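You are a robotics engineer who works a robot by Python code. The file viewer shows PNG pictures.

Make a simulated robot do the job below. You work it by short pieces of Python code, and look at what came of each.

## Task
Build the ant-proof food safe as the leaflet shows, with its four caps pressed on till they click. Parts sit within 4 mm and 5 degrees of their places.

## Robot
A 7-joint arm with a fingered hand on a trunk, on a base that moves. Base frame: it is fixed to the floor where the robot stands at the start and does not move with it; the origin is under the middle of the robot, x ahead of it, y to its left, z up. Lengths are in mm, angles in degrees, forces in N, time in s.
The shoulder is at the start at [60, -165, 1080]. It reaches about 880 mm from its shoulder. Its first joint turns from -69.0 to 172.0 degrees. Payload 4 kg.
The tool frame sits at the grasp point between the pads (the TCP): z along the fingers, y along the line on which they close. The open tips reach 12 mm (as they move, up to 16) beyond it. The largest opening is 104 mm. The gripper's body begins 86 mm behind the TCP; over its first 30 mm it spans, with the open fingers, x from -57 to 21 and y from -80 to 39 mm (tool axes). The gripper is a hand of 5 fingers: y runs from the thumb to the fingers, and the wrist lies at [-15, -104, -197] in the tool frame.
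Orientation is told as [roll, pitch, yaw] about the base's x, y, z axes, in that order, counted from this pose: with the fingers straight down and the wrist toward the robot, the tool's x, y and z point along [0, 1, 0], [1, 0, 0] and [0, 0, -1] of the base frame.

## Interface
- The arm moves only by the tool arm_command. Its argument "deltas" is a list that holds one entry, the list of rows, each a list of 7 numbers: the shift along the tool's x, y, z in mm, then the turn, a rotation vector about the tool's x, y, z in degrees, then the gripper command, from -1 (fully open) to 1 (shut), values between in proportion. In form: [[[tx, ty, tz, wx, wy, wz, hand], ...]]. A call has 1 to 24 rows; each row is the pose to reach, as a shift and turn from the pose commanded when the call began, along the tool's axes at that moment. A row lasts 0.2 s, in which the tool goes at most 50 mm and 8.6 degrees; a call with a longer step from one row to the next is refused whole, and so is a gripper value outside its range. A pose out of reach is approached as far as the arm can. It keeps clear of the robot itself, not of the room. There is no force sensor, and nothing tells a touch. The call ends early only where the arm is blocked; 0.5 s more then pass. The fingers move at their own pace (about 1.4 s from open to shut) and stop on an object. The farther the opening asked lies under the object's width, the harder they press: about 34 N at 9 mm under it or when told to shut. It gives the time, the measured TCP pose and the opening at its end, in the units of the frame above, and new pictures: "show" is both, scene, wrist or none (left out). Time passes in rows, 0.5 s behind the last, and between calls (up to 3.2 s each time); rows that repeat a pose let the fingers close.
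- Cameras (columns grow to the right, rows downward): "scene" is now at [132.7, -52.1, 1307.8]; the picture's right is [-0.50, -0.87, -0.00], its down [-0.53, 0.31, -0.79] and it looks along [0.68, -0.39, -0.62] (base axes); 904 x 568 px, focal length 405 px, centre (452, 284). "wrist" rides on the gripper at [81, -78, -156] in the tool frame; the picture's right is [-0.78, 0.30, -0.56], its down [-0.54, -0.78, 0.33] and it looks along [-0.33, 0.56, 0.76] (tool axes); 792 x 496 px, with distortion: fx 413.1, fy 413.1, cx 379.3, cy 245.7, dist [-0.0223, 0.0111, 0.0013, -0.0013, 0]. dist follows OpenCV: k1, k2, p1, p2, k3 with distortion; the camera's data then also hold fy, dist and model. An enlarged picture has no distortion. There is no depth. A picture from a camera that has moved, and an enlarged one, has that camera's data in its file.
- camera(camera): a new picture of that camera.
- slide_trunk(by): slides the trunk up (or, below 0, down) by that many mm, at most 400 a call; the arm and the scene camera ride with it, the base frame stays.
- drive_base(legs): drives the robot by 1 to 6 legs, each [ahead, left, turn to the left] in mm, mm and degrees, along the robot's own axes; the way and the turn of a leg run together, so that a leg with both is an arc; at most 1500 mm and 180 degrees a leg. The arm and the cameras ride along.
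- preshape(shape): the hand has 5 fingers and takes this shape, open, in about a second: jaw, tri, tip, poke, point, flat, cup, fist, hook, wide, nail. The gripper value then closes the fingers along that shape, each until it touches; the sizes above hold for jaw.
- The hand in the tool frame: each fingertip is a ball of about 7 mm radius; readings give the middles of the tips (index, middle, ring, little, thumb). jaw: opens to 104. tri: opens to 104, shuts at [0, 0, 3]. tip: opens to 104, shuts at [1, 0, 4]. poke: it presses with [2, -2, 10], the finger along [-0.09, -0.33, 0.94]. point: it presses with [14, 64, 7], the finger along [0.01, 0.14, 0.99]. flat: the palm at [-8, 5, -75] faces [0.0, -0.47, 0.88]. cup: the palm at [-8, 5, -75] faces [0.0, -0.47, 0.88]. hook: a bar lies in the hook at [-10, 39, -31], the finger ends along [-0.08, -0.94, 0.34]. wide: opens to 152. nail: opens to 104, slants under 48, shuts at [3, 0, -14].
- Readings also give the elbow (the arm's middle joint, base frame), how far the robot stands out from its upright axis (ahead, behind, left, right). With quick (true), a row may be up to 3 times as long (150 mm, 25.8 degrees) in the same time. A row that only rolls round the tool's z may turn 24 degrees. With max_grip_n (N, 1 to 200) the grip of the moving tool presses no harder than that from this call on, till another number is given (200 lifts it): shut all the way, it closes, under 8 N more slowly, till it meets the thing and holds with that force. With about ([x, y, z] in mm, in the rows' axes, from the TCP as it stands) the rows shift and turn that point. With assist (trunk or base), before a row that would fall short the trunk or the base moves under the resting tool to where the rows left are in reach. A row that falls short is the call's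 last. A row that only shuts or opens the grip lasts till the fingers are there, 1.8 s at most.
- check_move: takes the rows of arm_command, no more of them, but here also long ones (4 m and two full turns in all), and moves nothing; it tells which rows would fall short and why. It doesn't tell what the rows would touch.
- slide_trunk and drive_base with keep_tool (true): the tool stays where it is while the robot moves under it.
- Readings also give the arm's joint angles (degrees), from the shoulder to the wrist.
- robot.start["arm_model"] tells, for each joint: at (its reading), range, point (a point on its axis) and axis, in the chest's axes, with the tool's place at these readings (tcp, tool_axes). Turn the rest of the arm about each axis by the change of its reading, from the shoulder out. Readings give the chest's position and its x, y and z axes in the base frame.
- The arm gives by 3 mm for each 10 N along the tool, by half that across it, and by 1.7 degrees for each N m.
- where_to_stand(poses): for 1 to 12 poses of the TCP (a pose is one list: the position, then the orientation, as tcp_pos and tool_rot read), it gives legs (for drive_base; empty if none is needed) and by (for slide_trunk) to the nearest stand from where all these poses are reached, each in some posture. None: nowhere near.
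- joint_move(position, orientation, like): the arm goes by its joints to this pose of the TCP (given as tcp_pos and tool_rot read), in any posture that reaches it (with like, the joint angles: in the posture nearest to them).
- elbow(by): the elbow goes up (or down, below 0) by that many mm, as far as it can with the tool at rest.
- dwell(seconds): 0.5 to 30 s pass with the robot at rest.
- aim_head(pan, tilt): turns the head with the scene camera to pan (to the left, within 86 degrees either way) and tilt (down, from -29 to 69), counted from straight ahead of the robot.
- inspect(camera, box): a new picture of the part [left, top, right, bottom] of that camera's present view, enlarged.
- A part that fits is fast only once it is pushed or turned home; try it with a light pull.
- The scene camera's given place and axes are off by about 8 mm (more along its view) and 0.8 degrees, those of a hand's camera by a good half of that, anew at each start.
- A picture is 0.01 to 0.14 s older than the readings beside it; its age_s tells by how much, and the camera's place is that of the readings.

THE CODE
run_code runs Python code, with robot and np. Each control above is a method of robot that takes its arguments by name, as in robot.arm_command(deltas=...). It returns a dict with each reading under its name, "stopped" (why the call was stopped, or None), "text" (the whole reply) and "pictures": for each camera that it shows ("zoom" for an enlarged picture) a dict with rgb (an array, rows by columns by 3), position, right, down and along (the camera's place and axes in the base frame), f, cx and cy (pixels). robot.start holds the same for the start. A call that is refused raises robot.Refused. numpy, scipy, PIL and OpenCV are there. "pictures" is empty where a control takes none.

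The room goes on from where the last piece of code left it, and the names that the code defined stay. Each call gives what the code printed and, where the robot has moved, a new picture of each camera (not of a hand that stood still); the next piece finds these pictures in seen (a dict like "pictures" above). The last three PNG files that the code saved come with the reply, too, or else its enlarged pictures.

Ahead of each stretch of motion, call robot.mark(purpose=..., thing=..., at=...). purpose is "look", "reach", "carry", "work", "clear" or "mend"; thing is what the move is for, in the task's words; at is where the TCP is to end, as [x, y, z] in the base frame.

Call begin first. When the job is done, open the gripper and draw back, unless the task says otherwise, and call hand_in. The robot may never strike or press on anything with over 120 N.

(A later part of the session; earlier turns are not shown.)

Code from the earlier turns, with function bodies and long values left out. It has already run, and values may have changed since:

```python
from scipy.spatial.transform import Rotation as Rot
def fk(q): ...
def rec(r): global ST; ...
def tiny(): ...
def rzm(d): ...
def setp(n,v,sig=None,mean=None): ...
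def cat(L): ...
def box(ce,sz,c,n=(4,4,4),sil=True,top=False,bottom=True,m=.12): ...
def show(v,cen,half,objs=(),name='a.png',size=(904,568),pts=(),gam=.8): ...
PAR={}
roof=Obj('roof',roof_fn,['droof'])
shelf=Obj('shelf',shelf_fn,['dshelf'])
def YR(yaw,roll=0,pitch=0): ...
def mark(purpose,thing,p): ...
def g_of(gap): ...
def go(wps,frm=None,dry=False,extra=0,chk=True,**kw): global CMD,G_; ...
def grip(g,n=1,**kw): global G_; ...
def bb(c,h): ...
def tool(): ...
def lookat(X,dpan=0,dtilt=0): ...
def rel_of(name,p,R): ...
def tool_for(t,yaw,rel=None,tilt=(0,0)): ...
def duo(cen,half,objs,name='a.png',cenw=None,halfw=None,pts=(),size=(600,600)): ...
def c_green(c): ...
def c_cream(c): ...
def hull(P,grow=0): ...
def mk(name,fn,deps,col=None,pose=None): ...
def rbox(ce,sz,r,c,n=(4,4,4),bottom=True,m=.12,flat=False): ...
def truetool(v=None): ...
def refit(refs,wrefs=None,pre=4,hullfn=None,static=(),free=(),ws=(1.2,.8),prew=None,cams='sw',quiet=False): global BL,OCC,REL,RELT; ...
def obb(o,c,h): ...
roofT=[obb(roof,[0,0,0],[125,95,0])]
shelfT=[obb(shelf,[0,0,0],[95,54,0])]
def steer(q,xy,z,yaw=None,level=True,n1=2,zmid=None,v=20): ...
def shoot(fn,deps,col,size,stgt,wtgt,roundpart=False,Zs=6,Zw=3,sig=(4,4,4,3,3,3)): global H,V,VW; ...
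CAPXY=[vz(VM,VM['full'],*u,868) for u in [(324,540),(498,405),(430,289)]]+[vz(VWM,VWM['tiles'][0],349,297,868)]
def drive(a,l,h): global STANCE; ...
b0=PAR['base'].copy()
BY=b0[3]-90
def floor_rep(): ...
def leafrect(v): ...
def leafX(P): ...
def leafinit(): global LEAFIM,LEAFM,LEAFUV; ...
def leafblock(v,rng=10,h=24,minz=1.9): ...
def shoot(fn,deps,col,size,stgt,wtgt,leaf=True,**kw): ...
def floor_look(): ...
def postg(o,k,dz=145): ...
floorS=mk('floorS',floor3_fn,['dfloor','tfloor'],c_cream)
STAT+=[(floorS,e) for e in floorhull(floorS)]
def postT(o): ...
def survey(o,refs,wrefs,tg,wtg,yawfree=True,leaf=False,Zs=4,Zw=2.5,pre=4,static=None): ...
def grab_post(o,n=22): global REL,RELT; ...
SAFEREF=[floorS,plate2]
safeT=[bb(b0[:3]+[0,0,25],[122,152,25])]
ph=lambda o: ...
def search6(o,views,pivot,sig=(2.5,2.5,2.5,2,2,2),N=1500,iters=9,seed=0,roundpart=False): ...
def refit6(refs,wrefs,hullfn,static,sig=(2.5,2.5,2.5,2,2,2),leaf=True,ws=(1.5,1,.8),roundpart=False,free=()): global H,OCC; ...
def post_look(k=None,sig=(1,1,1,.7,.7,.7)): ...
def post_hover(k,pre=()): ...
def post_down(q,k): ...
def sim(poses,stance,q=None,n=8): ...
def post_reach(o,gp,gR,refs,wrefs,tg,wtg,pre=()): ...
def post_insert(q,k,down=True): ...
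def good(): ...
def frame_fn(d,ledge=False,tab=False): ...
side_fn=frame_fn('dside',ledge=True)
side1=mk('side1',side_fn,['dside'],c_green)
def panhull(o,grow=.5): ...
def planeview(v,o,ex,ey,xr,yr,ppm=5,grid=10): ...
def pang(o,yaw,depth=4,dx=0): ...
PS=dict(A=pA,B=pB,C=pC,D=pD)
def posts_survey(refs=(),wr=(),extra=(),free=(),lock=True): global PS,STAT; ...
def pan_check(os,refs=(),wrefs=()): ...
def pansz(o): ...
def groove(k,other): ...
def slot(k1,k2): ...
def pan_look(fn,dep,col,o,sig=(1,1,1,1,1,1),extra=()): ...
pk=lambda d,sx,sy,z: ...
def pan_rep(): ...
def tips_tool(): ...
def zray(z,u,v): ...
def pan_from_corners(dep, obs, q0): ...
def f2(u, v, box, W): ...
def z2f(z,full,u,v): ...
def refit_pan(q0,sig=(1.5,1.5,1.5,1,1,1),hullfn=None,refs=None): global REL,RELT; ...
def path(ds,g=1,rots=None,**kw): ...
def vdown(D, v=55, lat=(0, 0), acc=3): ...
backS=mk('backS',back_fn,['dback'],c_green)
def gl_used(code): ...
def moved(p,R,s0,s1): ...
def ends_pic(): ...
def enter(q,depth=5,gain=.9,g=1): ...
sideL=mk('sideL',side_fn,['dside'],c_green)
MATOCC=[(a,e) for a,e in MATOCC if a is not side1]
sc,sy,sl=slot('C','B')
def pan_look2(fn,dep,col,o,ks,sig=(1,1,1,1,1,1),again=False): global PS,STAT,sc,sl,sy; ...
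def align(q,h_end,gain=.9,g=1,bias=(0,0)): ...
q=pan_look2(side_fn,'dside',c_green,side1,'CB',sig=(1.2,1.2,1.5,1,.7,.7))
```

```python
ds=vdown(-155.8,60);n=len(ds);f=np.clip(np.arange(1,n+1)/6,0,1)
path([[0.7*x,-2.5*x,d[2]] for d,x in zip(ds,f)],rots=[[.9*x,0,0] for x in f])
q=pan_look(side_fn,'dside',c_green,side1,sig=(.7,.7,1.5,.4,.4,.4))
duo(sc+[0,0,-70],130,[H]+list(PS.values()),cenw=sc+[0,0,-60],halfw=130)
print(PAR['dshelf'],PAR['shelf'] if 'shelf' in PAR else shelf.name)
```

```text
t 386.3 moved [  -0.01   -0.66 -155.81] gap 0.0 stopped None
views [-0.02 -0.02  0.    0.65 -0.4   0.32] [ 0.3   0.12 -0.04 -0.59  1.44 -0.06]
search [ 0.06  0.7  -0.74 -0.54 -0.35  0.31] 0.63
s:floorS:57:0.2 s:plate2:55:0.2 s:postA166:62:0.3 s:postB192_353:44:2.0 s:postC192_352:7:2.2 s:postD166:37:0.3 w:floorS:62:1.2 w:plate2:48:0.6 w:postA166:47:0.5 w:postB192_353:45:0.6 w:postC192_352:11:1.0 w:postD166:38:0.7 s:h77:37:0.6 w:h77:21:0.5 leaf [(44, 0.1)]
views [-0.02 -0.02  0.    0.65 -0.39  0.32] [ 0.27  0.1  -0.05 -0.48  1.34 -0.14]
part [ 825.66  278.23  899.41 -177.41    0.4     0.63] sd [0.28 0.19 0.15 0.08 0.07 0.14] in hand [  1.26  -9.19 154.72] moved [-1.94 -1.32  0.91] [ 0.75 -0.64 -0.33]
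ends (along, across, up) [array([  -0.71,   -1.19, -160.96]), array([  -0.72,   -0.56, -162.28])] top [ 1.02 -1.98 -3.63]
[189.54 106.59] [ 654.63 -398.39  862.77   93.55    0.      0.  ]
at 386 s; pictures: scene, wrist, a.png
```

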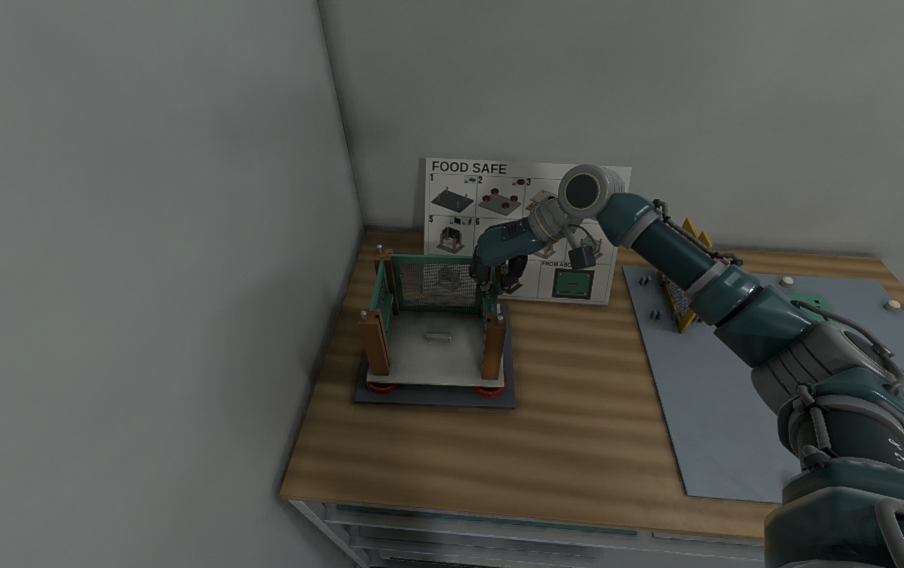

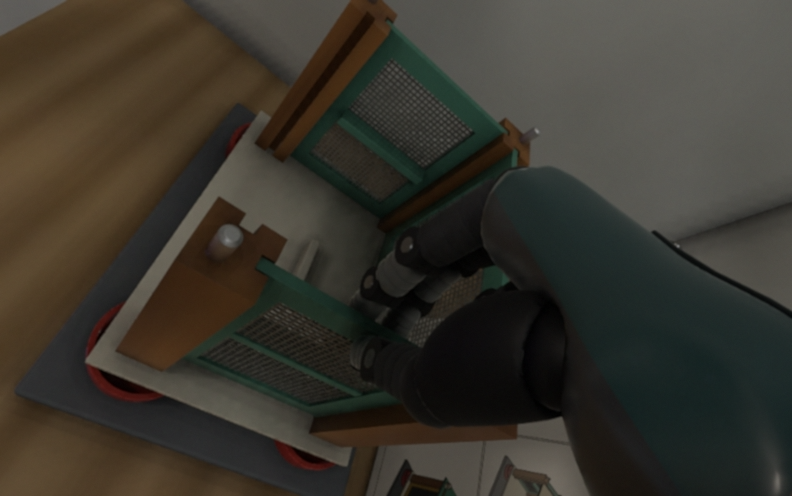

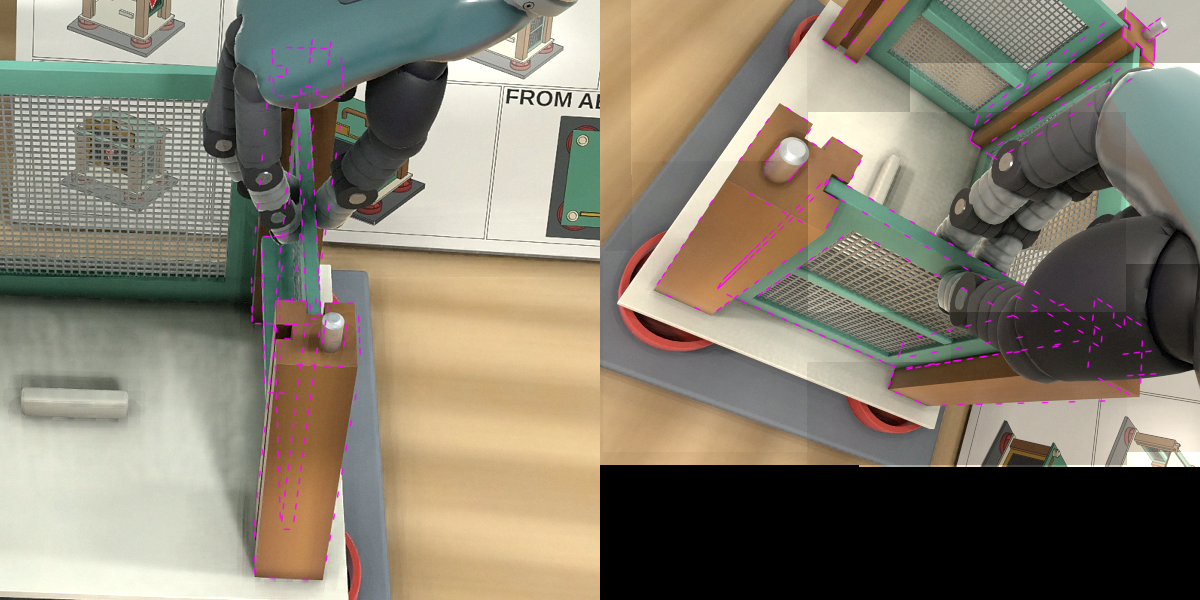

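```python
setp('sideR',[sc[0],sc[1],901.1,sy,0,0],[.6,.6,.3,.3,.3,.2]);sideR=mk('sideR',side_fn,['dside'],c_green)
STAT.extend([(sideR,e) for e in panhull(sideR)])
p,R=tool()
qa=sim([(p,R),(p+[0,0,65],R),(np.array([740,170,1140.]),YR(30))],(247,296,15,1349))
gp=np.array([654.6,-398.4,875.3]);gR=YR(3.55)
for st in [(250,-100,10),(250,-150,0),(250,-200,0),(250,-280,0),(200,-200,0),(250,-60,-10),(250,-100,-15)]:
    print(st)
    pp,RR=moved([740,170,1140.],YR(30),(247,296,15),st)
    qb=sim([(pp,RR),(gp+[0,0,70],gR),(gp,gR),(gp+[80,100,260],gR)],st+(1349,),qa)
print([k for k in PAR if 'rib' in k],[ (k,PAR[k]) for k in PAR if 'rib' in k])
```

```text
[ 824.  279. 1055.] q [49, 49, -47, 90, 94, -71, -50] margin 44 err 0.0 elbow [ 594.  -40. 1208.]
[ 824.  279. 1120.] q [59, 52, -51, 92, 99, -73, -45] margin 42 err 0.0 elbow [ 607.  -48. 1247.]
[ 740.  170. 1140.] q [50, 85, -51, 131, 67, -60, 35] margin 13 err 0.0 elbow [ 481. -163. 1330.]
(250, -100, 10)
[ 730. -268. 1140.] q [50, 85, -51, 131, 67, -60, 35] margin 13 err 0.0 elbow [ 442. -577. 1331.]
[ 655. -398.  945.] q [25, 96, -75, 125, 5, -33, 93] margin 11 err 0.0 elbow [ 398. -588. 1369.]
[ 655. -398.  875.] q [10, 86, -67, 116, -6, -33, 99] margin 20 err 0.0 elbow [ 415. -583. 1312.]
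[ 735. -298. 1135.] q [35, 84, -37, 133, 55, -71, 58] margin 10 err 0.0 elbow [ 440. -577. 1321.]
(250, -150, 0)
[ 694. -399. 1140.] q [50, 85, -51, 131, 67, -60, 35] margin 13 err 0.0 elbow [ 356. -653. 1332.]
[ 655. -398.  945.] q [23, 77, -61, 127, 19, -49, 69] margin 11 err 0.0 elbow [ 359. -643. 1269.]
[ 655. -398.  875.] q [13, 69, -57, 117, 10, -44, 69] margin 18 err 0.0 elbow [ 355. -627. 1219.]
[ 735. -298. 1135.] q [59, 58, -58, 130, 49, -85, 60] margin 13 err 0.0 elbow [ 485. -596. 1262.]
(250, -200, 0)
[ 694. -449. 1140.] q [50, 85, -51, 131, 67, -60, 35] margin 13 err 0.0 elbow [ 356. -703. 1332.]
[ 655. -398.  945.] q [24, 69, -62, 129, 16, -59, 69] margin 10 err 0.0 elbow [ 379. -677. 1228.]
[ 655. -398.  875.] q [14, 62, -58, 119, 8, -53, 68] margin 16 err 0.0 elbow [ 366. -657. 1183.]
[ 735. -298. 1135.] q [66, 51, -67, 129, 47, -89, 67] margin 13 err 0.0 elbow [ 529. -616. 1266.]
(250, -280, 0)
[ 694. -529. 1140.] q [50, 85, -51, 131, 67, -60, 35] margin 13 err 0.0 elbow [ 356. -783. 1332.]
[ 655. -398.  945.] q [28, 54, -66, 130, 11, -74, 71] margin 8 err 0.0 elbow [ 421. -712. 1167.]
[ 655. -398.  875.] q [17, 49, -62, 120, 3, -66, 68] margin 15 err 0.0 elbow [ 392. -692. 1128.]
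[ 735. -298. 1135.] q [76, 37, -78, 125, 46, -93, 79] margin 15 err 0.0 elbow [ 590. -634. 1285.]
(200, -200, 0)
[ 644. -449. 1140.] q [50, 85, -51, 131, 67, -60, 35] margin 13 err 0.0 elbow [ 306. -703. 1332.]
[ 655. -398.  945.] q [29, 64, -61, 121, 23, -59, 63] margin 12 err 0.0 elbow [ 354. -663. 1211.]
[ 655. -398.  875.] q [20, 58, -58, 112, 15, -52, 62] margin 24 err 0.0 elbow [ 343. -644. 1170.]
[ 735. -298. 1135.] q [68, 47, -66, 119, 47, -85, 62] margin 22 err 0.0 elbow [ 494. -602. 1265.]
(250, -60, -10)
[ 644. -383. 1140.] q [49, 85, -51, 131, 67, -59, 35] margin 13 err 0.0 elbow [ 267. -573. 1333.]
[ 655. -398.  945.] q [28, 74, -59, 116, 37, -40, 44] margin 13 err 0.0 elbow [ 289. -562. 1260.]
[ 655. -398.  875.] q [20, 67, -57, 107, 29, -35, 44] margin 29 err 0.0 elbow [ 292. -545. 1214.]
[ 735. -298. 1135.] q [58, 58, -56, 122, 54, -77, 44] margin 22 err 0.0 elbow [ 408. -537. 1258.]
(250, -100, -15)
[ 614. -456. 1140.] q [49, 86, -51, 131, 67, -59, 35] margin 13 err 0.0 elbow [ 222. -612. 1333.]
[ 655. -398.  945.] q [32, 63, -61, 117, 33, -49, 43] margin 13 err 0.0 elbow [ 287. -587. 1213.]
[ 655. -398.  875.] q [23, 57, -58, 108, 26, -43, 41] margin 28 err 0.0 elbow [ 284. -566. 1173.]
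[ 735. -298. 1135.] q [65, 46, -64, 120, 51, -81, 49] margin 22 err 0.0 elbow [ 433. -559. 1254.]
['drib', 'drib2'] [('drib', array([48.4 ,  7.55, 13.86])), ('drib2', array([48.96,  7.74, 13.94]))]
at 386 s; pictures: none, as the robot has not moved
```

```python
qa=sim([(p,R),(p+[0,0,65],R),(np.array([800,190,1140.]),YR(40))],(247,296,15,1349))
for st in [(160,-250,5),(150,-200,5),(170,-170,0)]:
    print(st)
    pp,RR=moved([800,190,1140.],YR(40),(247,296,15),st)
    qb=sim([(pp,RR),(gp+[0,0,70],gR),(gp,gR),(gp+[0,0,60],gR),(gp+[50,120,260],YR(-5))],st+(1349,),qa)
pp,RR=moved(gp+[50,120,260],YR(-5),st,(250,290,15))
qc=sim([(pp,RR),(np.array([821,377,1120.]),YR(2.2)),(np.array([821,377,1000.]),YR(2.2))],(250,290,15,1349),qb)
print(shelfT, [ (a.name) for a,e in MATOCC], CAPXY)
```

```text
[ 824.  279. 1055.] q [49, 49, -47, 90, 94, -71, -50] margin 44 err 0.0 elbow [ 594.  -40. 1208.]
[ 824.  279. 1120.] q [59, 52, -51, 92, 99, -73, -45] margin 42 err 0.0 elbow [ 607.  -48. 1247.]
[ 800.  190. 1140.] q [56, 74, -53, 117, 74, -61, 16] margin 27 err 0.0 elbow [ 528. -135. 1299.]
(160, -250, 5)
[ 686. -450. 1140.] q [56, 74, -53, 117, 74, -61, 16] margin 27 err 0.0 elbow [ 362. -723. 1300.]
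[ 655. -398.  945.] q [33, 59, -62, 118, 22, -63, 66] margin 23 err 0.0 elbow [ 374. -682. 1197.]
[ 655. -398.  875.] q [24, 53, -59, 109, 15, -57, 65] margin 27 err 0.0 elbow [ 360. -663. 1157.]
[ 655. -398.  935.] q [26, 57, -55, 117, 21, -64, 62] margin 27 err 0.0 elbow [ 362. -675. 1175.]
[ 705. -278. 1135.] q [78, 41, -78, 116, 46, -92, 81] margin 23 err 0.0 elbow [ 520. -593. 1296.]
(150, -200, 5)
[ 676. -400. 1140.] q [56, 74, -53, 117, 74, -61, 16] margin 27 err 0.0 elbow [ 352. -673. 1300.]
[ 655. -398.  945.] q [32, 65, -60, 115, 27, -56, 62] margin 25 err 0.0 elbow [ 346. -653. 1222.]
[ 655. -398.  875.] q [23, 59, -57, 106, 19, -50, 61] margin 30 err 0.0 elbow [ 338. -634. 1180.]
[ 655. -398.  935.] q [25, 63, -52, 114, 26, -56, 59] margin 30 err 0.0 elbow [ 336. -647. 1202.]
[ 705. -278. 1135.] q [72, 48, -71, 117, 46, -90, 73] margin 24 err 0.0 elbow [ 480. -577. 1280.]
(170, -170, 0)
[ 677. -416. 1140.] q [56, 74, -53, 117, 74, -61, 16] margin 27 err 0.0 elbow [ 329. -658. 1300.]
[ 655. -398.  945.] q [32, 65, -60, 115, 29, -54, 57] margin 25 err 0.0 elbow [ 328. -636. 1220.]
[ 655. -398.  875.] q [24, 58, -57, 106, 21, -47, 56] margin 30 err 0.0 elbow [ 321. -616. 1178.]
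[ 655. -398.  935.] q [25, 62, -53, 114, 28, -54, 54] margin 30 err 0.0 elbow [ 319. -630. 1201.]
[ 705. -278. 1135.] q [71, 47, -70, 119, 46, -89, 71] margin 23 err 0.0 elbow [ 468. -572. 1277.]
[ 794.  324. 1135.] q [75, 48, -75, 119, 47, -87, 73] margin 25 err 0.0 elbow [ 644.  -23. 1292.]
[ 821.  377. 1120.] q [86, 36, -91, 108, 49, -85, 87] margin 26 err 0.0 elbow [ 677.   40. 1330.]
[ 821.  377. 1000.] q [67, 34, -86, 102, 32, -80, 86] margin 31 err 0.0 elbow [ 659.   45. 1235.]
[array([[ 713.52, -489.33,  862.73],
       [ 713.52, -489.33,  862.73],
       [ 605.73, -495.96,  862.73],
       [ 605.73, -495.96,  862.73],
       [ 701.86, -299.69,  862.73],
       [ 701.86, -299.69,  862.73],
       [ 594.06, -306.32,  862.73],
       [ 594.06, -306.32,  862.73]])] ['door'] [array([ 607.55, -221.99,  868.  ]), array([ 756.17, -482.87,  868.  ]), array([1067.06, -416.98,  868.  ]), array([1010.71, -617.78,  868.  ])]
at 386 s; pictures: none, as the robot has not moved
```

```python
p,R=tool()
mark('clear','side panel',[800,190,1140])
grip(g_of(13))
go([dict(p=p+[0,0,55],R=R,v=80),dict(p=[800,190,1140],R=YR(40),v=170,g=g_of(20))])
posts_survey()
duo(b0[:3]+[0,0,120],150,list(PS.values())+[backS,sideL,sideR],name='b.png',cenw=b0[:3]+[0,0,120],halfw=150)
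mark('reach','shelf',gp)
drive(160,-190,3);lookat([700,-380,865])
setp('tshelf',[4.,0,0],[.5,1,1])
def shelf3_fn(P,c):
    L,W=P['dshelf'][:2];T,ox,oy=P['tshelf'];l,w,h=P['drib2']
    return cat([box((0,0,-T/2),(L,W,T),c,(20,12,0),top=True,m=.04),rbox((ox,oy,h/2),(l,w,h),1.2,c,(6,2,2),flat=True,m=.2)])
setp('shelf3',PAR[shelf.name],[5,5,.3,3,1e-5,1e-5]);shelf3=mk('shelf3',shelf3_fn,['dshelf','tshelf','drib2'],c_cream)
shoot(None,None,None,None,shelfT+roofT,[],Zs=6,leaf=True)
refit([shelf3,roof],[],static=[],free=['shelf3'],pre=4)
print(PAR['shelf3']-PAR[shelf.name])
show(V,PAR['shelf3'][:3],120,[shelf3],name='a.png')
```

```text
gap 10.5 tips [[9.1, 13.8, 5.1], [-7.6, 13.6, 4.3], [-24.6, -5.5, -56.9], [-37.1, -7.5, -62.3], [0.8, -14.8, 4.2]] tcp [ 823.25  278.6  1053.9 ] None
t 391.3 tcp [ 799.14  188.27 1141.27] err [-0.86 -1.73  1.27] rot err [ 0.16 -0.05  0.04] gap 16.0 q [47, 71, -41, 117, 72, -66, 15] elb z 1275.2
s:floorS:57:0.2 s:plate2:55:0.1 s:postA196:62:0.2 s:postB196:41:0.2 s:postC196:36:0.2 s:postD196:36:0.2 leaf [(55, 0.2), (33, 0.2)]
views [ 0.    0.01 -0.01  0.06 -0.15  0.42] [ 0.1  -0.04  0.02  0.07 -1.13  0.69]
A foot [ 0.38 -0.03] top [ 0.36 -0.07] yaw 0.06 z 901.12
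B foot [0.19 0.04] top [ 0.13 -0.08] yaw -0.93 z 901.11
C foot [-0.06 -0.15] top [ 0.08 -0.18] yaw -0.32 z 901.09
D foot [0.4  0.71] top [ 0.52 -0.12] yaw 0.45 z 901.07
robot T [ 169.4 -208.1] 3.1 chest [ 174.83 -212.73 1346.9 ] tcp T [ 690.76 -423.49 1141.4 ] rot [ 0.2 -0.2  5. ] yawT 28.5 gap 16.0 q [ 47.  71. -41. 117.  72. -66.  15.] elbow [ 360. -682. 1274.] t 395.3 None
s:shelf3:116:0.3 s:roof:98:0.4 leaf [(77, 0.2)]
views [-0.01 -0.02 -0.02 -0.13 -0.66  0.49] [0. 0. 0. 0. 0. 0.]
[ 0.27 -0.06 -0.37  0.    0.    0.  ]
at 396 s; pictures: scene, wrist, b.png, a.png
```

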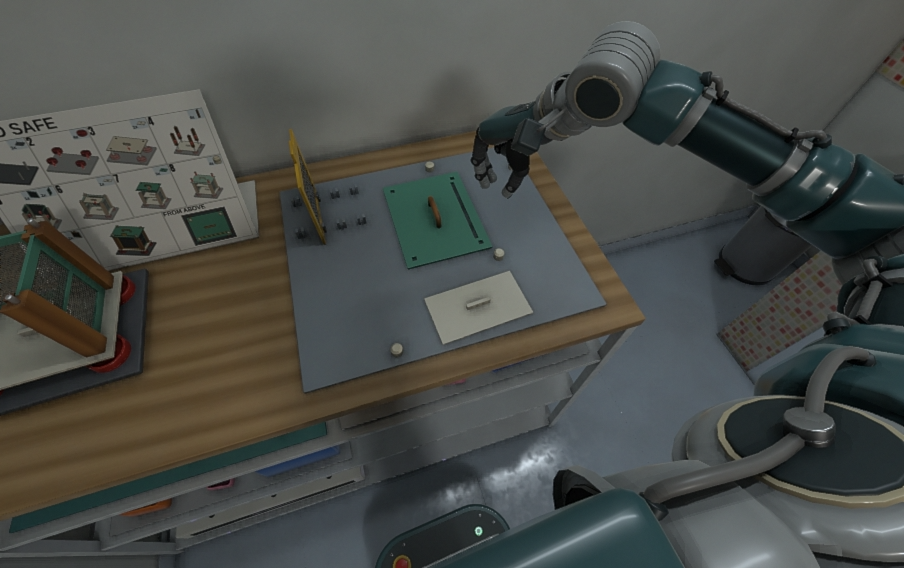

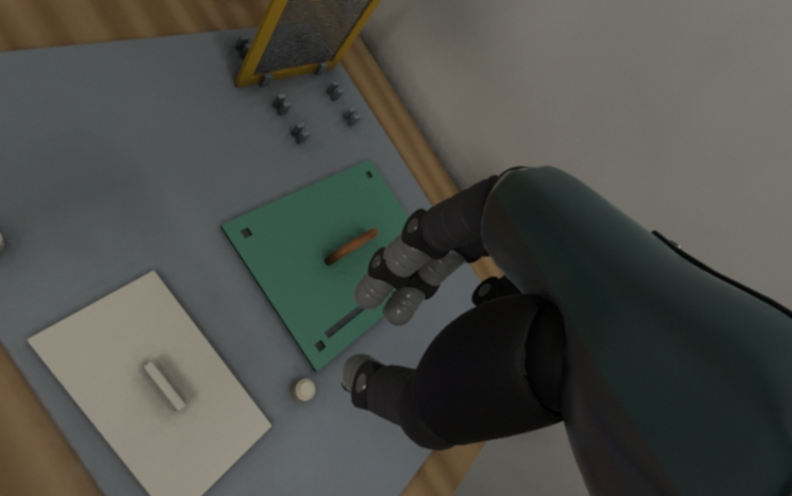

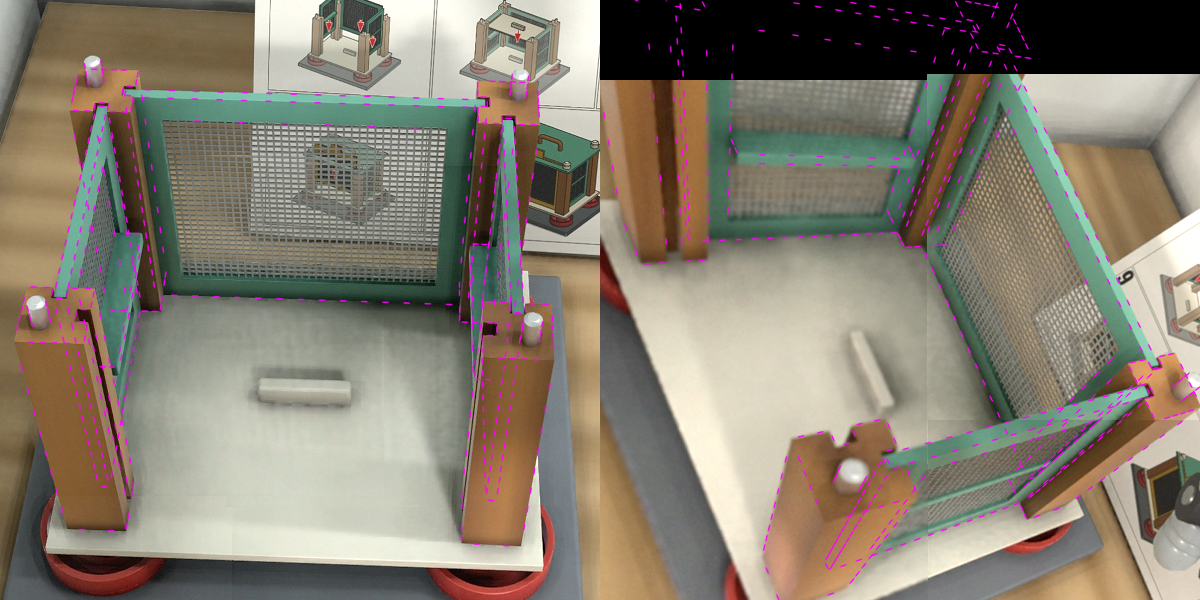

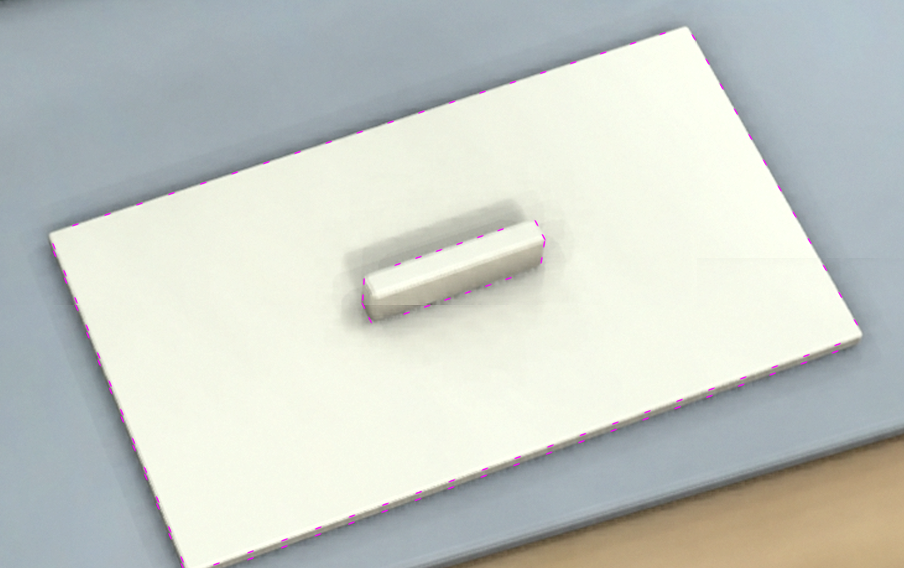

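```python
Rs_,ts_=shelf3.RT();gp=ts_+[0,0,12.3];gR=YR(PAR['shelf3'][3]-90)
go([dict(p=gp+[0,0,75],R=gR,v=200,g=g_of(19)),dict(p=gp+[0,0,18],R=gR,v=70,g=g_of(19))])
shoot(None,None,None,None,shelfT+roofT,shelfT,Zs=6,Zw=2.5,leaf=True)
refit([shelf3,roof],[shelf3],static=[],pre=3)
pt_,Rt_=truetool();print(Rt_.T@(gp-pt_),Rot.from_matrix(Rt_.T@gR).as_rotvec(degrees=True),ST['fingertips'])
duo(ts_,110,[shelf3],cenw=ts_,halfw=90)
```

```text
t 399.0 tcp [ 654.43 -399.62  893.12] err [-0.47 -1.16  0.42] rot err [0.31 0.05 0.05] gap 16.0 q [20, 58, -52, 112, 19, -55, 59] elb z 1167.2
s:shelf3:87:0.6 s:roof:98:0.4 w:shelf3:69:0.8 leaf [(77, 0.2)]
views [-0.02 -0.01 -0.   -0.09 -0.46  0.45] [ 0.04  0.06  0.05 -0.67 -0.56 -0.34]
[ 0.15  0.34 18.6 ] [ 0.05 -0.31  0.01] [[9.1, 15.9, 5.3], [-8.2, 17.3, 4.3], [-24.8, -6.4, -55.9], [-37.1, -7.5, -62.3], [0.1, -17.1, 3.9]]
at 399 s; pictures: scene, wrist, a.png
```

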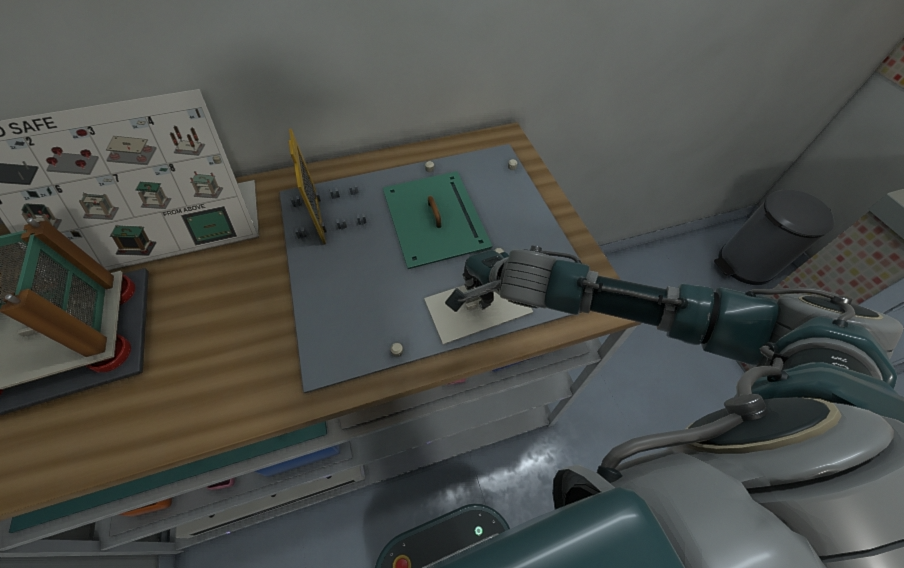

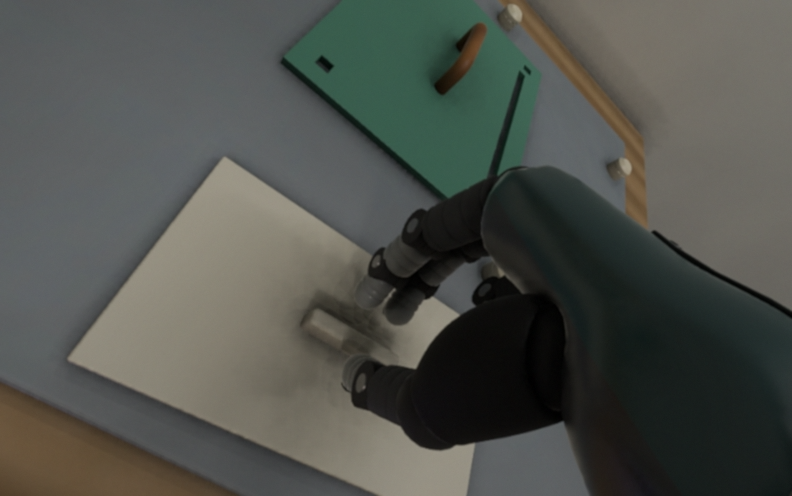

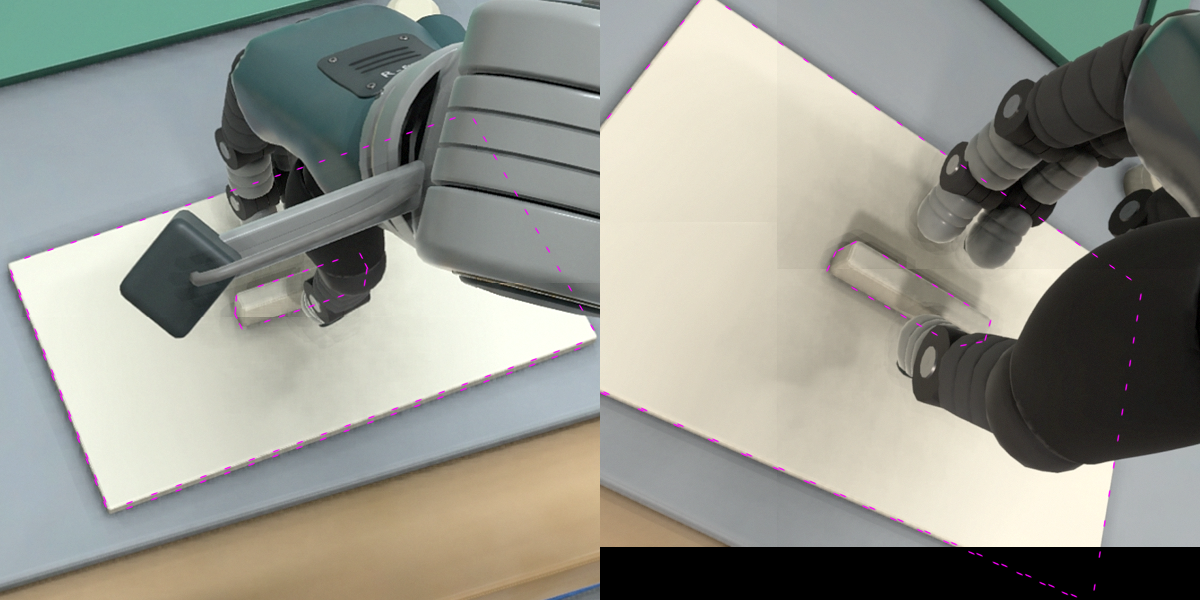

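```python
d=gp-pt_
path([[d[0]*.6,d[1]*.6,d[2]*.25],[d[0],d[1],d[2]*.6],[d[0],d[1],d[2]*.9],d],g=g_of(19))
grip(1,max_grip_n=18)
shoot(None,None,None,None,shelfT+roofT,shelfT,Zs=6,Zw=2.5,leaf=True)
refit([roof],[],static=[],pre=3)
RELT=rel_of('shelf3',*truetool());REL=rel_of('shelf3',*tool());print(RELT)
mark('carry','shelf',[821,377,1000])
p,R=tool()
go([dict(p=p+[0,0,40],R=R,v=70),dict(p=[715,-300,1140],R=YR(-6),v=170)])
drive(250,290,15);lookat([820,377,1020])
def shelfhull(o):
    R,t=o.RT();L,W=PAR['dshelf'][:2];return [hull(bb([0,0,-2],[L/2,W/2,2])@R.T+t,1)]
shelfsz=[bb([0,0,3],[97,56,9])]
mid=np.mean([PS[k].RT()[1]+PS[k].RT()[0]@[0,0,160] for k in 'ABCD'],axis=0);print(mid)
go([dict(tool_for([mid[0],mid[1],1120],BY+90),v=120),dict(tool_for([mid[0],mid[1],1092],BY+90),v=50)])
def shelf_look(sig=(2,2,2,1.5,1.5,1.5)):
    ps=list(PS.values())
    shoot(shelf3_fn,['dshelf','tshelf','drib2'],c_cream,shelfsz,safeT+[obb(x,[0,0,150],[15,15,28]) for x in ps],[obb(x,[0,0,150],[15,15,28]) for x in ps]+[obb(floorS,[0,0,0],[125,95,0])],Zs=6,Zw=3)
    q=refit6(SAFEREF+ps,None,shelfhull,STAT,sig);R,t=H.RT();F=rzm(BY);L,W=PAR['dshelf'][:2]
    print('centre off',(F.T@(t-mid)).round(2),'yaw',(q[3]-90-BY).round(2),'corner z',[(t+R@[a*L/2,b*W/2,-4])[2].round(1) for a in(-1,1) for b in(-1,1)]);return q
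q=shelf_look()
duo(mid+[0,0,20],140,[H]+list(PS.values()),cenw=mid+[0,0,20],halfw=130)
```

```text
t 400.1 moved [  0.4    0.66 -16.95] gap 16.0 stopped None
gap 1.7 tips [[8.8, 7.9, 4.0], [-9.1, 7.7, 2.8], [-24.3, -5.7, -63.0], [-36.2, -6.9, -68.8], [-0.3, -9.7, 3.4]] tcp [ 655.6  -398.22  875.48] None
s:roof:98:0.4 leaf [(77, 0.2)]
views [-0.02 -0.01 -0.    0.01 -0.59  0.59] [0. 0. 0. 0. 0. 0.]
(array([[ 1.,  0.,  0.],
       [ 0., -1.,  0.],
       [ 0., -0., -1.]]), array([-0.25, -0.71, 13.08]))
t 405.3 tcp [ 713.75 -297.02 1135.39] err [-1.25  2.98 -4.61] rot err [-0.48 -0.21 -0.21] gap 1.3 q [53, 38, -47, 119, 34, -103, 60] elb z 1192.3
robot T [251.8 277.6] 15.2 chest [ 253.72  272.91 1347.9 ] tcp T [ 799.08  298.93 1135.6 ] rot [ -0.2  -0.3 -18. ] yawT 5.5 gap 1.1 q [  53.   38.  -47.  119.   34. -103.   61.] elbow [ 622.   -2. 1194.] t 408.7 None
[ 821.07  377.31 1061.1 ]
t 412.3 tcp [ 821.68  379.25 1105.05] err [-0.09  1.72 -0.02] rot err [0.04 0.05 0.06] gap 1.1 q [55, 25, -53, 106, 26, -102, 64] elb z 1178.9
views [0.01 0.02 0.   0.09 0.01 0.24] [-0.09  0.05  0.03  1.17  1.77 -0.21]
search [ 0.43  0.66  0.01 -1.32  1.78  1.71] 0.68
s:floorS:59:0.3 s:plate2:54:0.1 s:postA196:62:0.2 s:postB196:50:0.3 s:postC196:9:0.2 s:postD196:20:0.3 w:floorS:17:0.7 w:plate2:25:0.1 w:postA196:34:0.5 w:postB196:2:0.9 w:postD196:23:0.6 s:h78:78:0.4 w:h78:52:0.6 leaf [(37, 0.2), (28, 0.1)]
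views [ 0.    0.03  0.    0.   -0.09  0.27] [-0.08  0.05  0.04  1.16  1.89 -0.18]
part [ 819.61  377.23 1092.4    94.01    2.02    0.97] sd [0.05 0.04 0.07 0.03 0.07 0.06] in hand [ 0.06 -0.74 12.83] moved [ 0.31 -0.02 -0.25] [ 1.95 -1.01 -1.85]
centre off [-1.46 -0.02 31.3 ] yaw 1.83 corner z [np.float64(1088.1), np.float64(1091.9), np.float64(1084.9), np.float64(1088.7)]
at 412 s; pictures: scene, wrist, a.png
```

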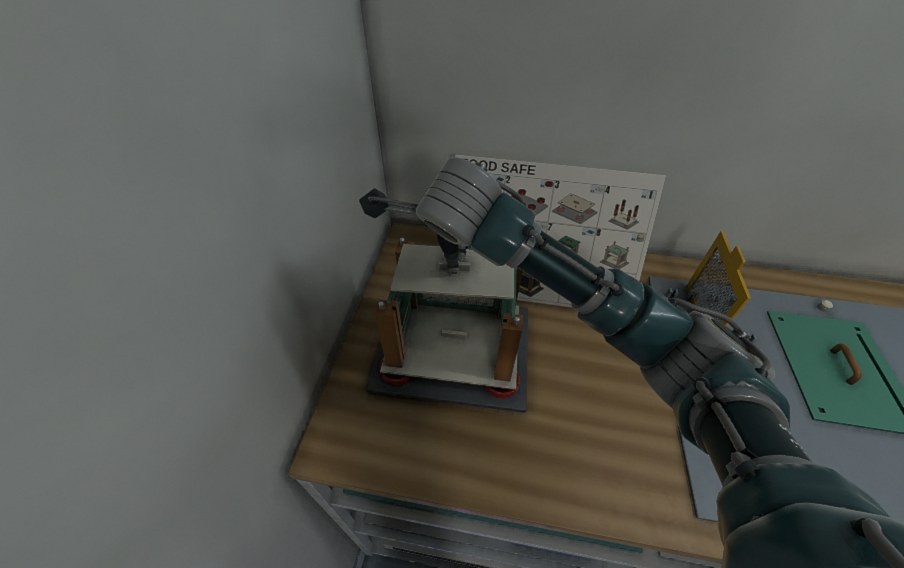

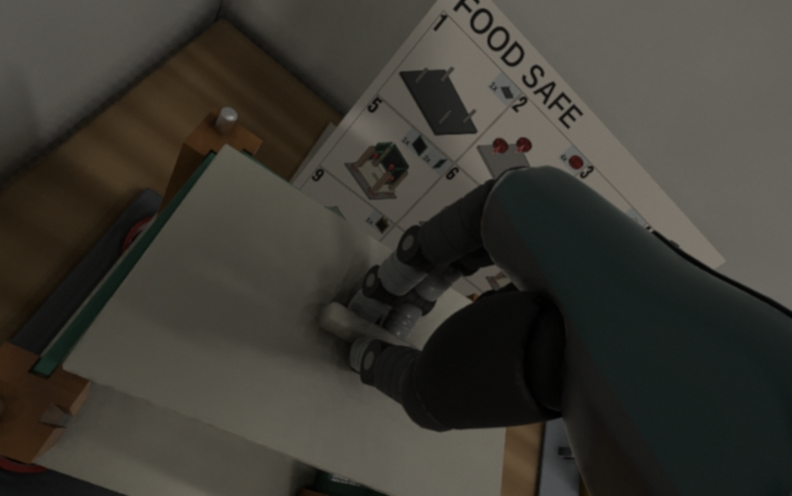

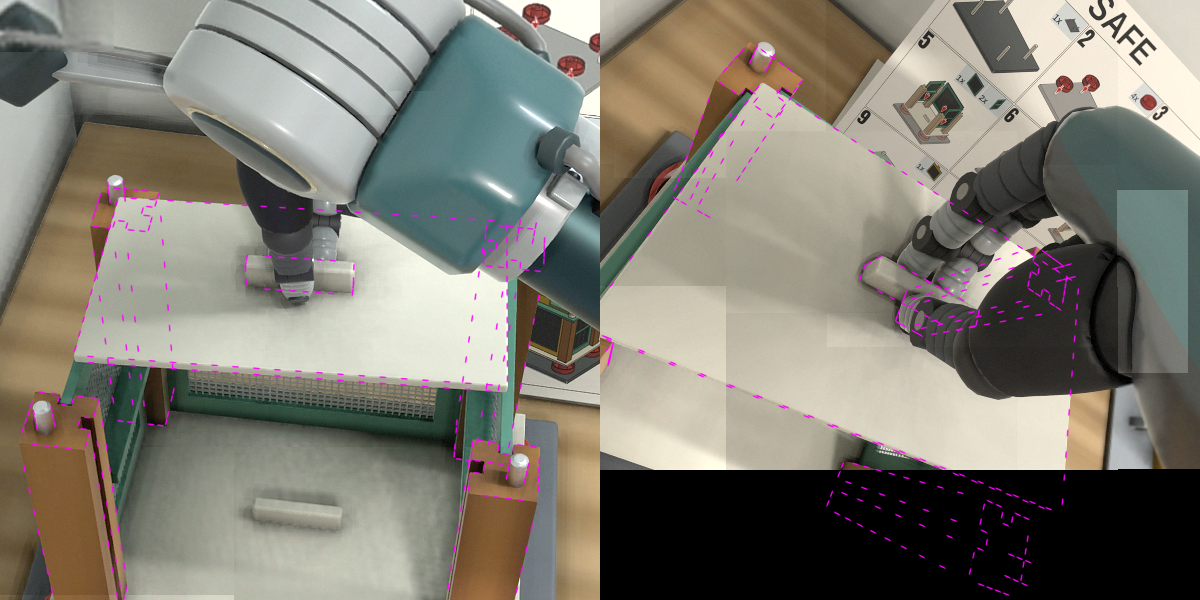

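```python
steer(q,mid[:2],1070.5,yaw=BY+90,v=25)
q=shelf_look((1,1,1,1,1,1))
qq=sim([tool(),(tool()[0]-[0,0,84],tool()[1])],(251.8,277.6,15.2,1348))
Rc=rzm(15.2);P_=fk(qq)[2]@Rc.T+[253.7,272.9,1348];print(P_.round(0))
duo(mid+[0,0,10],140,[H]+list(PS.values()),cenw=mid+[0,0,10],halfw=150)
```

```text
t 414.3 tcp [ 824.32  376.21 1082.81] err [ 1.55 -2.82 -0.44] rot err [-0.03  0.25 -0.08] gap 1.1 q [53, 26, -55, 106, 22, -99, 68] elb z 1165.8
views [0.   0.02 0.   0.12 0.08 0.43] [ 0.03 -0.04  0.04  0.39  0.87 -2.81]
search [ 0.29  0.09 -0.43 -0.11 -0.07  0.05] 0.7
s:floorS:59:0.3 s:plate2:54:0.1 s:postA196:61:0.1 s:postB196:50:0.3 s:postC196:6:0.3 s:postD196:26:0.4 w:floorS:1:0.2 w:plate2:24:0.2 w:postA196:36:0.6 w:postD196:25:0.4 s:h79:69:0.2 w:h79:53:0.3 leaf [(51, 0.2), (28, 0.1)]
views [-0.    0.03  0.    0.06 -0.01  0.44] [ 0.05 -0.03  0.05  0.34  0.99 -2.77]
part [ 821.81  376.82 1071.83   92.2     0.13   -0.03] sd [0.04 0.04 0.08 0.03 0.07 0.06] in hand [ 0.07 -0.73 12.83] moved [0.02 0.   0.01] [-0.05 -0.05 -0.01]
centre off [ 0.72 -0.51 10.74] yaw 0.01 corner z [np.float64(1067.7), np.float64(1067.9), np.float64(1067.8), np.float64(1068.0)]
[ 824.  376. 1083.] q [57, 29, -61, 106, 27, -97, 73] margin 18 err 0.0 elbow [ 647.   55. 1190.]
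[824. 376. 999.] q [62, 33, -81, 101, 27, -82, 86] margin 22 err 0.0 elbow [ 654.   42. 1212.]
[[ 335.  201. 1348.]
 [ 353.  133. 1349.]
 [ 441.  100. 1308.]
 [ 651.   41. 1212.]
 [ 683.  140. 1200.]
 [ 711.  355. 1192.]
 [ 745.  357. 1150.]]
at 414 s; pictures: scene, wrist, a.png
```

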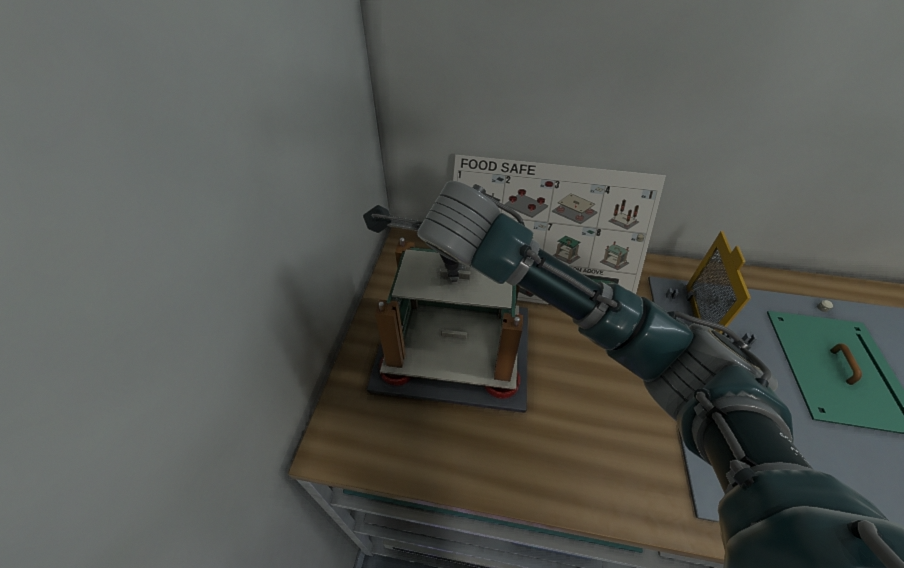

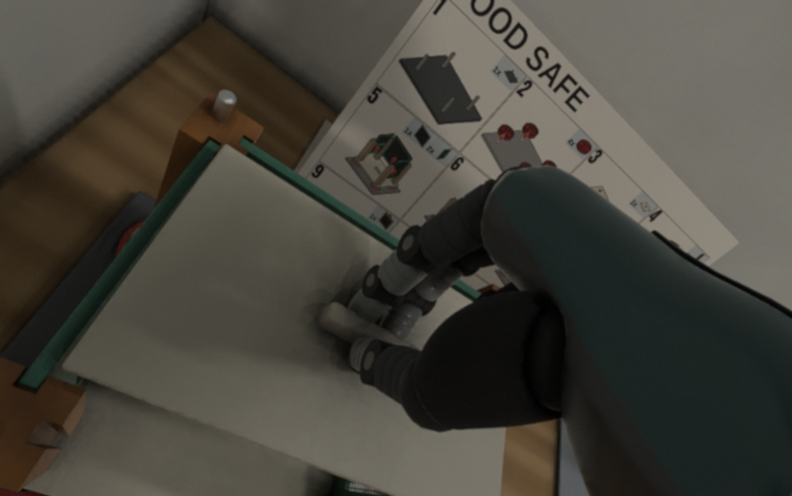

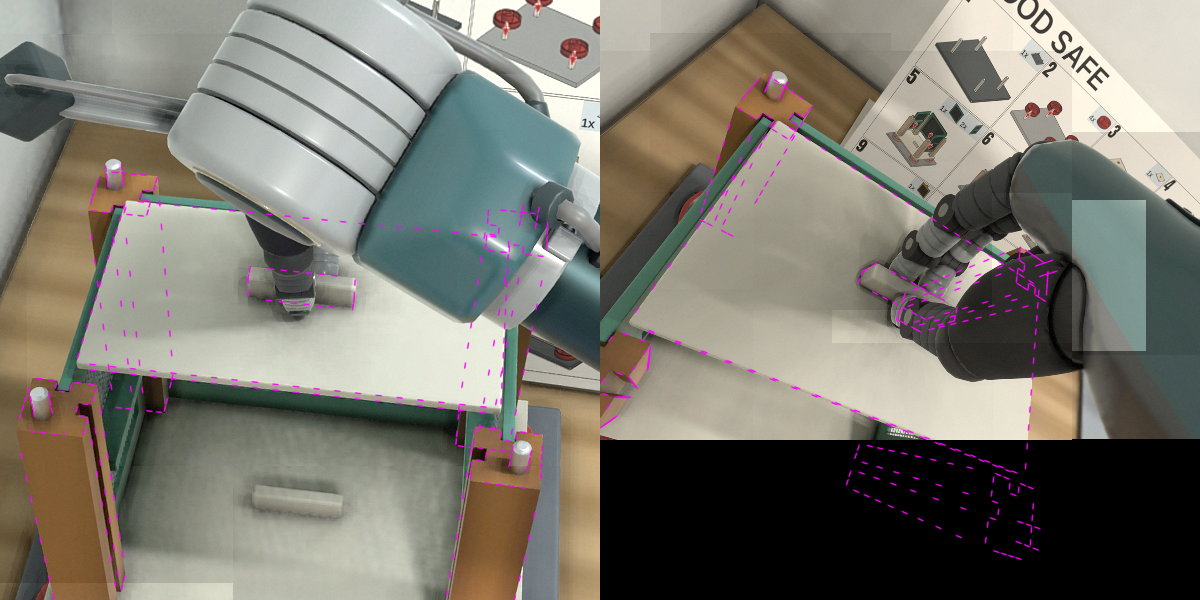

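```python
path([[-.5,.3,-2],[-.6,.4,-5],[-.6,.4,-10],[-.6,.4,-14]])
q=shelf_look((1,1,1.5,.7,1,1));tiny()
```

```text
t 415.4 moved [ -4.02   1.11 -13.68] gap 1.1 stopped None
views [ 0.01  0.02  0.    0.22 -0.05  0.13] [ 0.1  -0.01  0.05  2.16 -0.56 -2.43]
search [ 0.44 -0.25 -0.85  0.04  0.09  0.04] 0.71
s:floorS:59:0.3 s:plate2:54:0.2 s:postA196:61:0.2 s:postB196:50:0.2 s:postC196:4:0.2 s:postD196:30:0.3 w:floorS:1:0.1 w:plate2:24:0.1 w:postA196:34:0.4 w:postD196:31:0.5 s:h80:60:0.2 w:h80:52:0.5 leaf [(58, 0.2), (29, 0.1)]
views [ 0.    0.02  0.    0.14 -0.14  0.14] [ 0.11 -0.01  0.06  2.11 -0.45 -2.39]
part [ 819.83  377.2  1059.32   92.13    0.07    0.06] sd [0.04 0.03 0.08 0.04 0.07 0.07] in hand [ 0.04 -0.72 12.96] moved [-0.03  0.02  0.12] [-0.07 -0.09  0.04]
centre off [-1.24 -0.06 -1.78] yaw -0.05 corner z [np.float64(1055.4), np.float64(1055.5), np.float64(1055.2), np.float64(1055.3)]
at 415 s; pictures: scene, wrist, t.png
```

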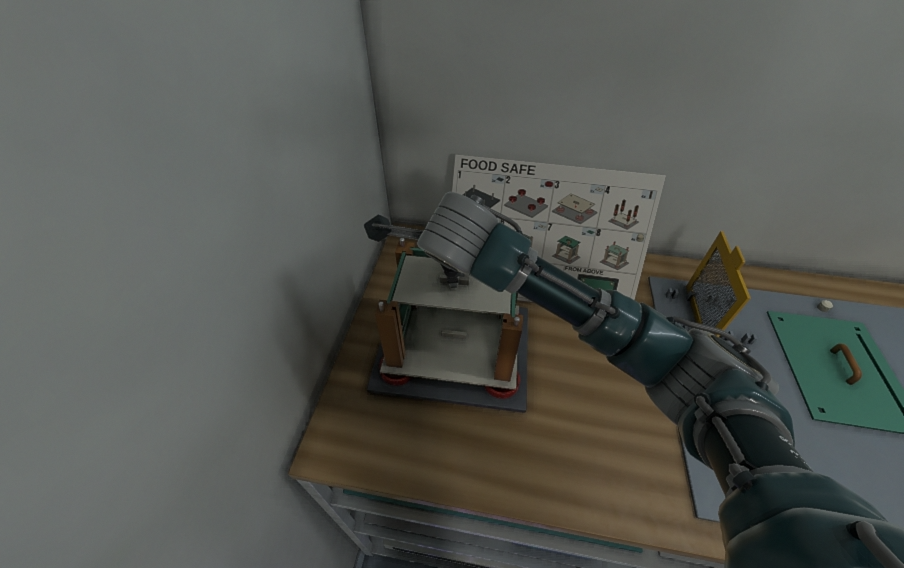

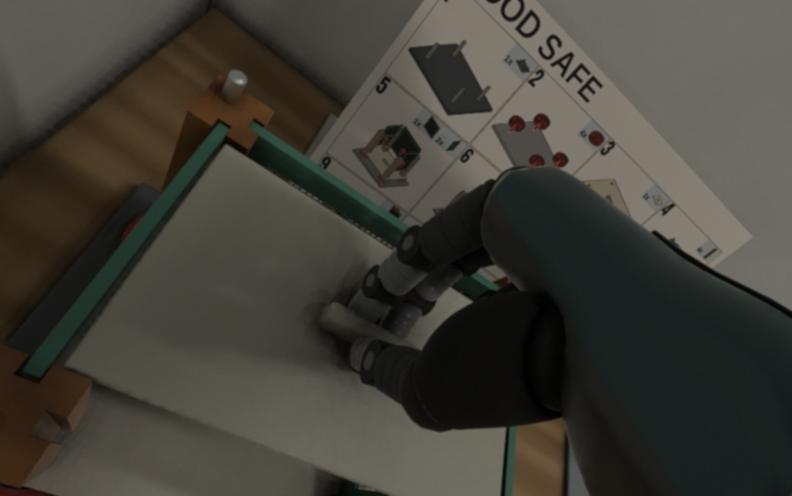

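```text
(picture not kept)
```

```python
ds=vdown(-70.8,45);f=np.clip(np.arange(1,len(ds)+1)/4,0,1)
path([[1.1*x,0,d[2]] for d,x in zip(ds,f)])
q=shelf_look((1,1,1.5,.7,1,1))
duo(mid+[0,0,-60],140,[H]+list(PS.values()),cenw=mid+[0,0,-60],halfw=150)
```

```text
t 417.7 moved [  2.92  -0.72 -66.62] gap 1.2 stopped None
views [-0.    0.01 -0.    0.08 -0.23  0.64] [-0.02  0.01 -0.03 -0.84  0.43  0.54]
search [ 0.44 -0.84 -0.48  0.04  0.16  0.09] 0.47
s:floorS:57:0.2 s:plate2:42:0.2 s:postA196:61:0.2 s:postB196:26:0.4 s:postC196:24:0.2 s:postD196:30:0.4 w:postA196:22:0.7 w:postD196:14:0.7 s:h81:34:0.5 w:h81:46:0.7 leaf [(78, 0.2), (29, 0.2)]
views [ 0.    0.01 -0.    0.08 -0.2   0.64] [-0.04  0.01 -0.04 -0.82  0.35  0.53]
part [822.74 376.31 988.51  92.2    0.13  -0.15] sd [0.05 0.05 0.09 0.05 0.08 0.09] in hand [-0.8  -0.61 13.  ] moved [-0.84  0.11  0.05] [ 0.12  0.19 -0.03]
centre off [  1.63  -1.07 -72.59] yaw 0.01 corner z [np.float64(984.1), np.float64(984.4), np.float64(984.6), np.float64(984.9)]
at 418 s; pictures: scene, wrist, a.png
```

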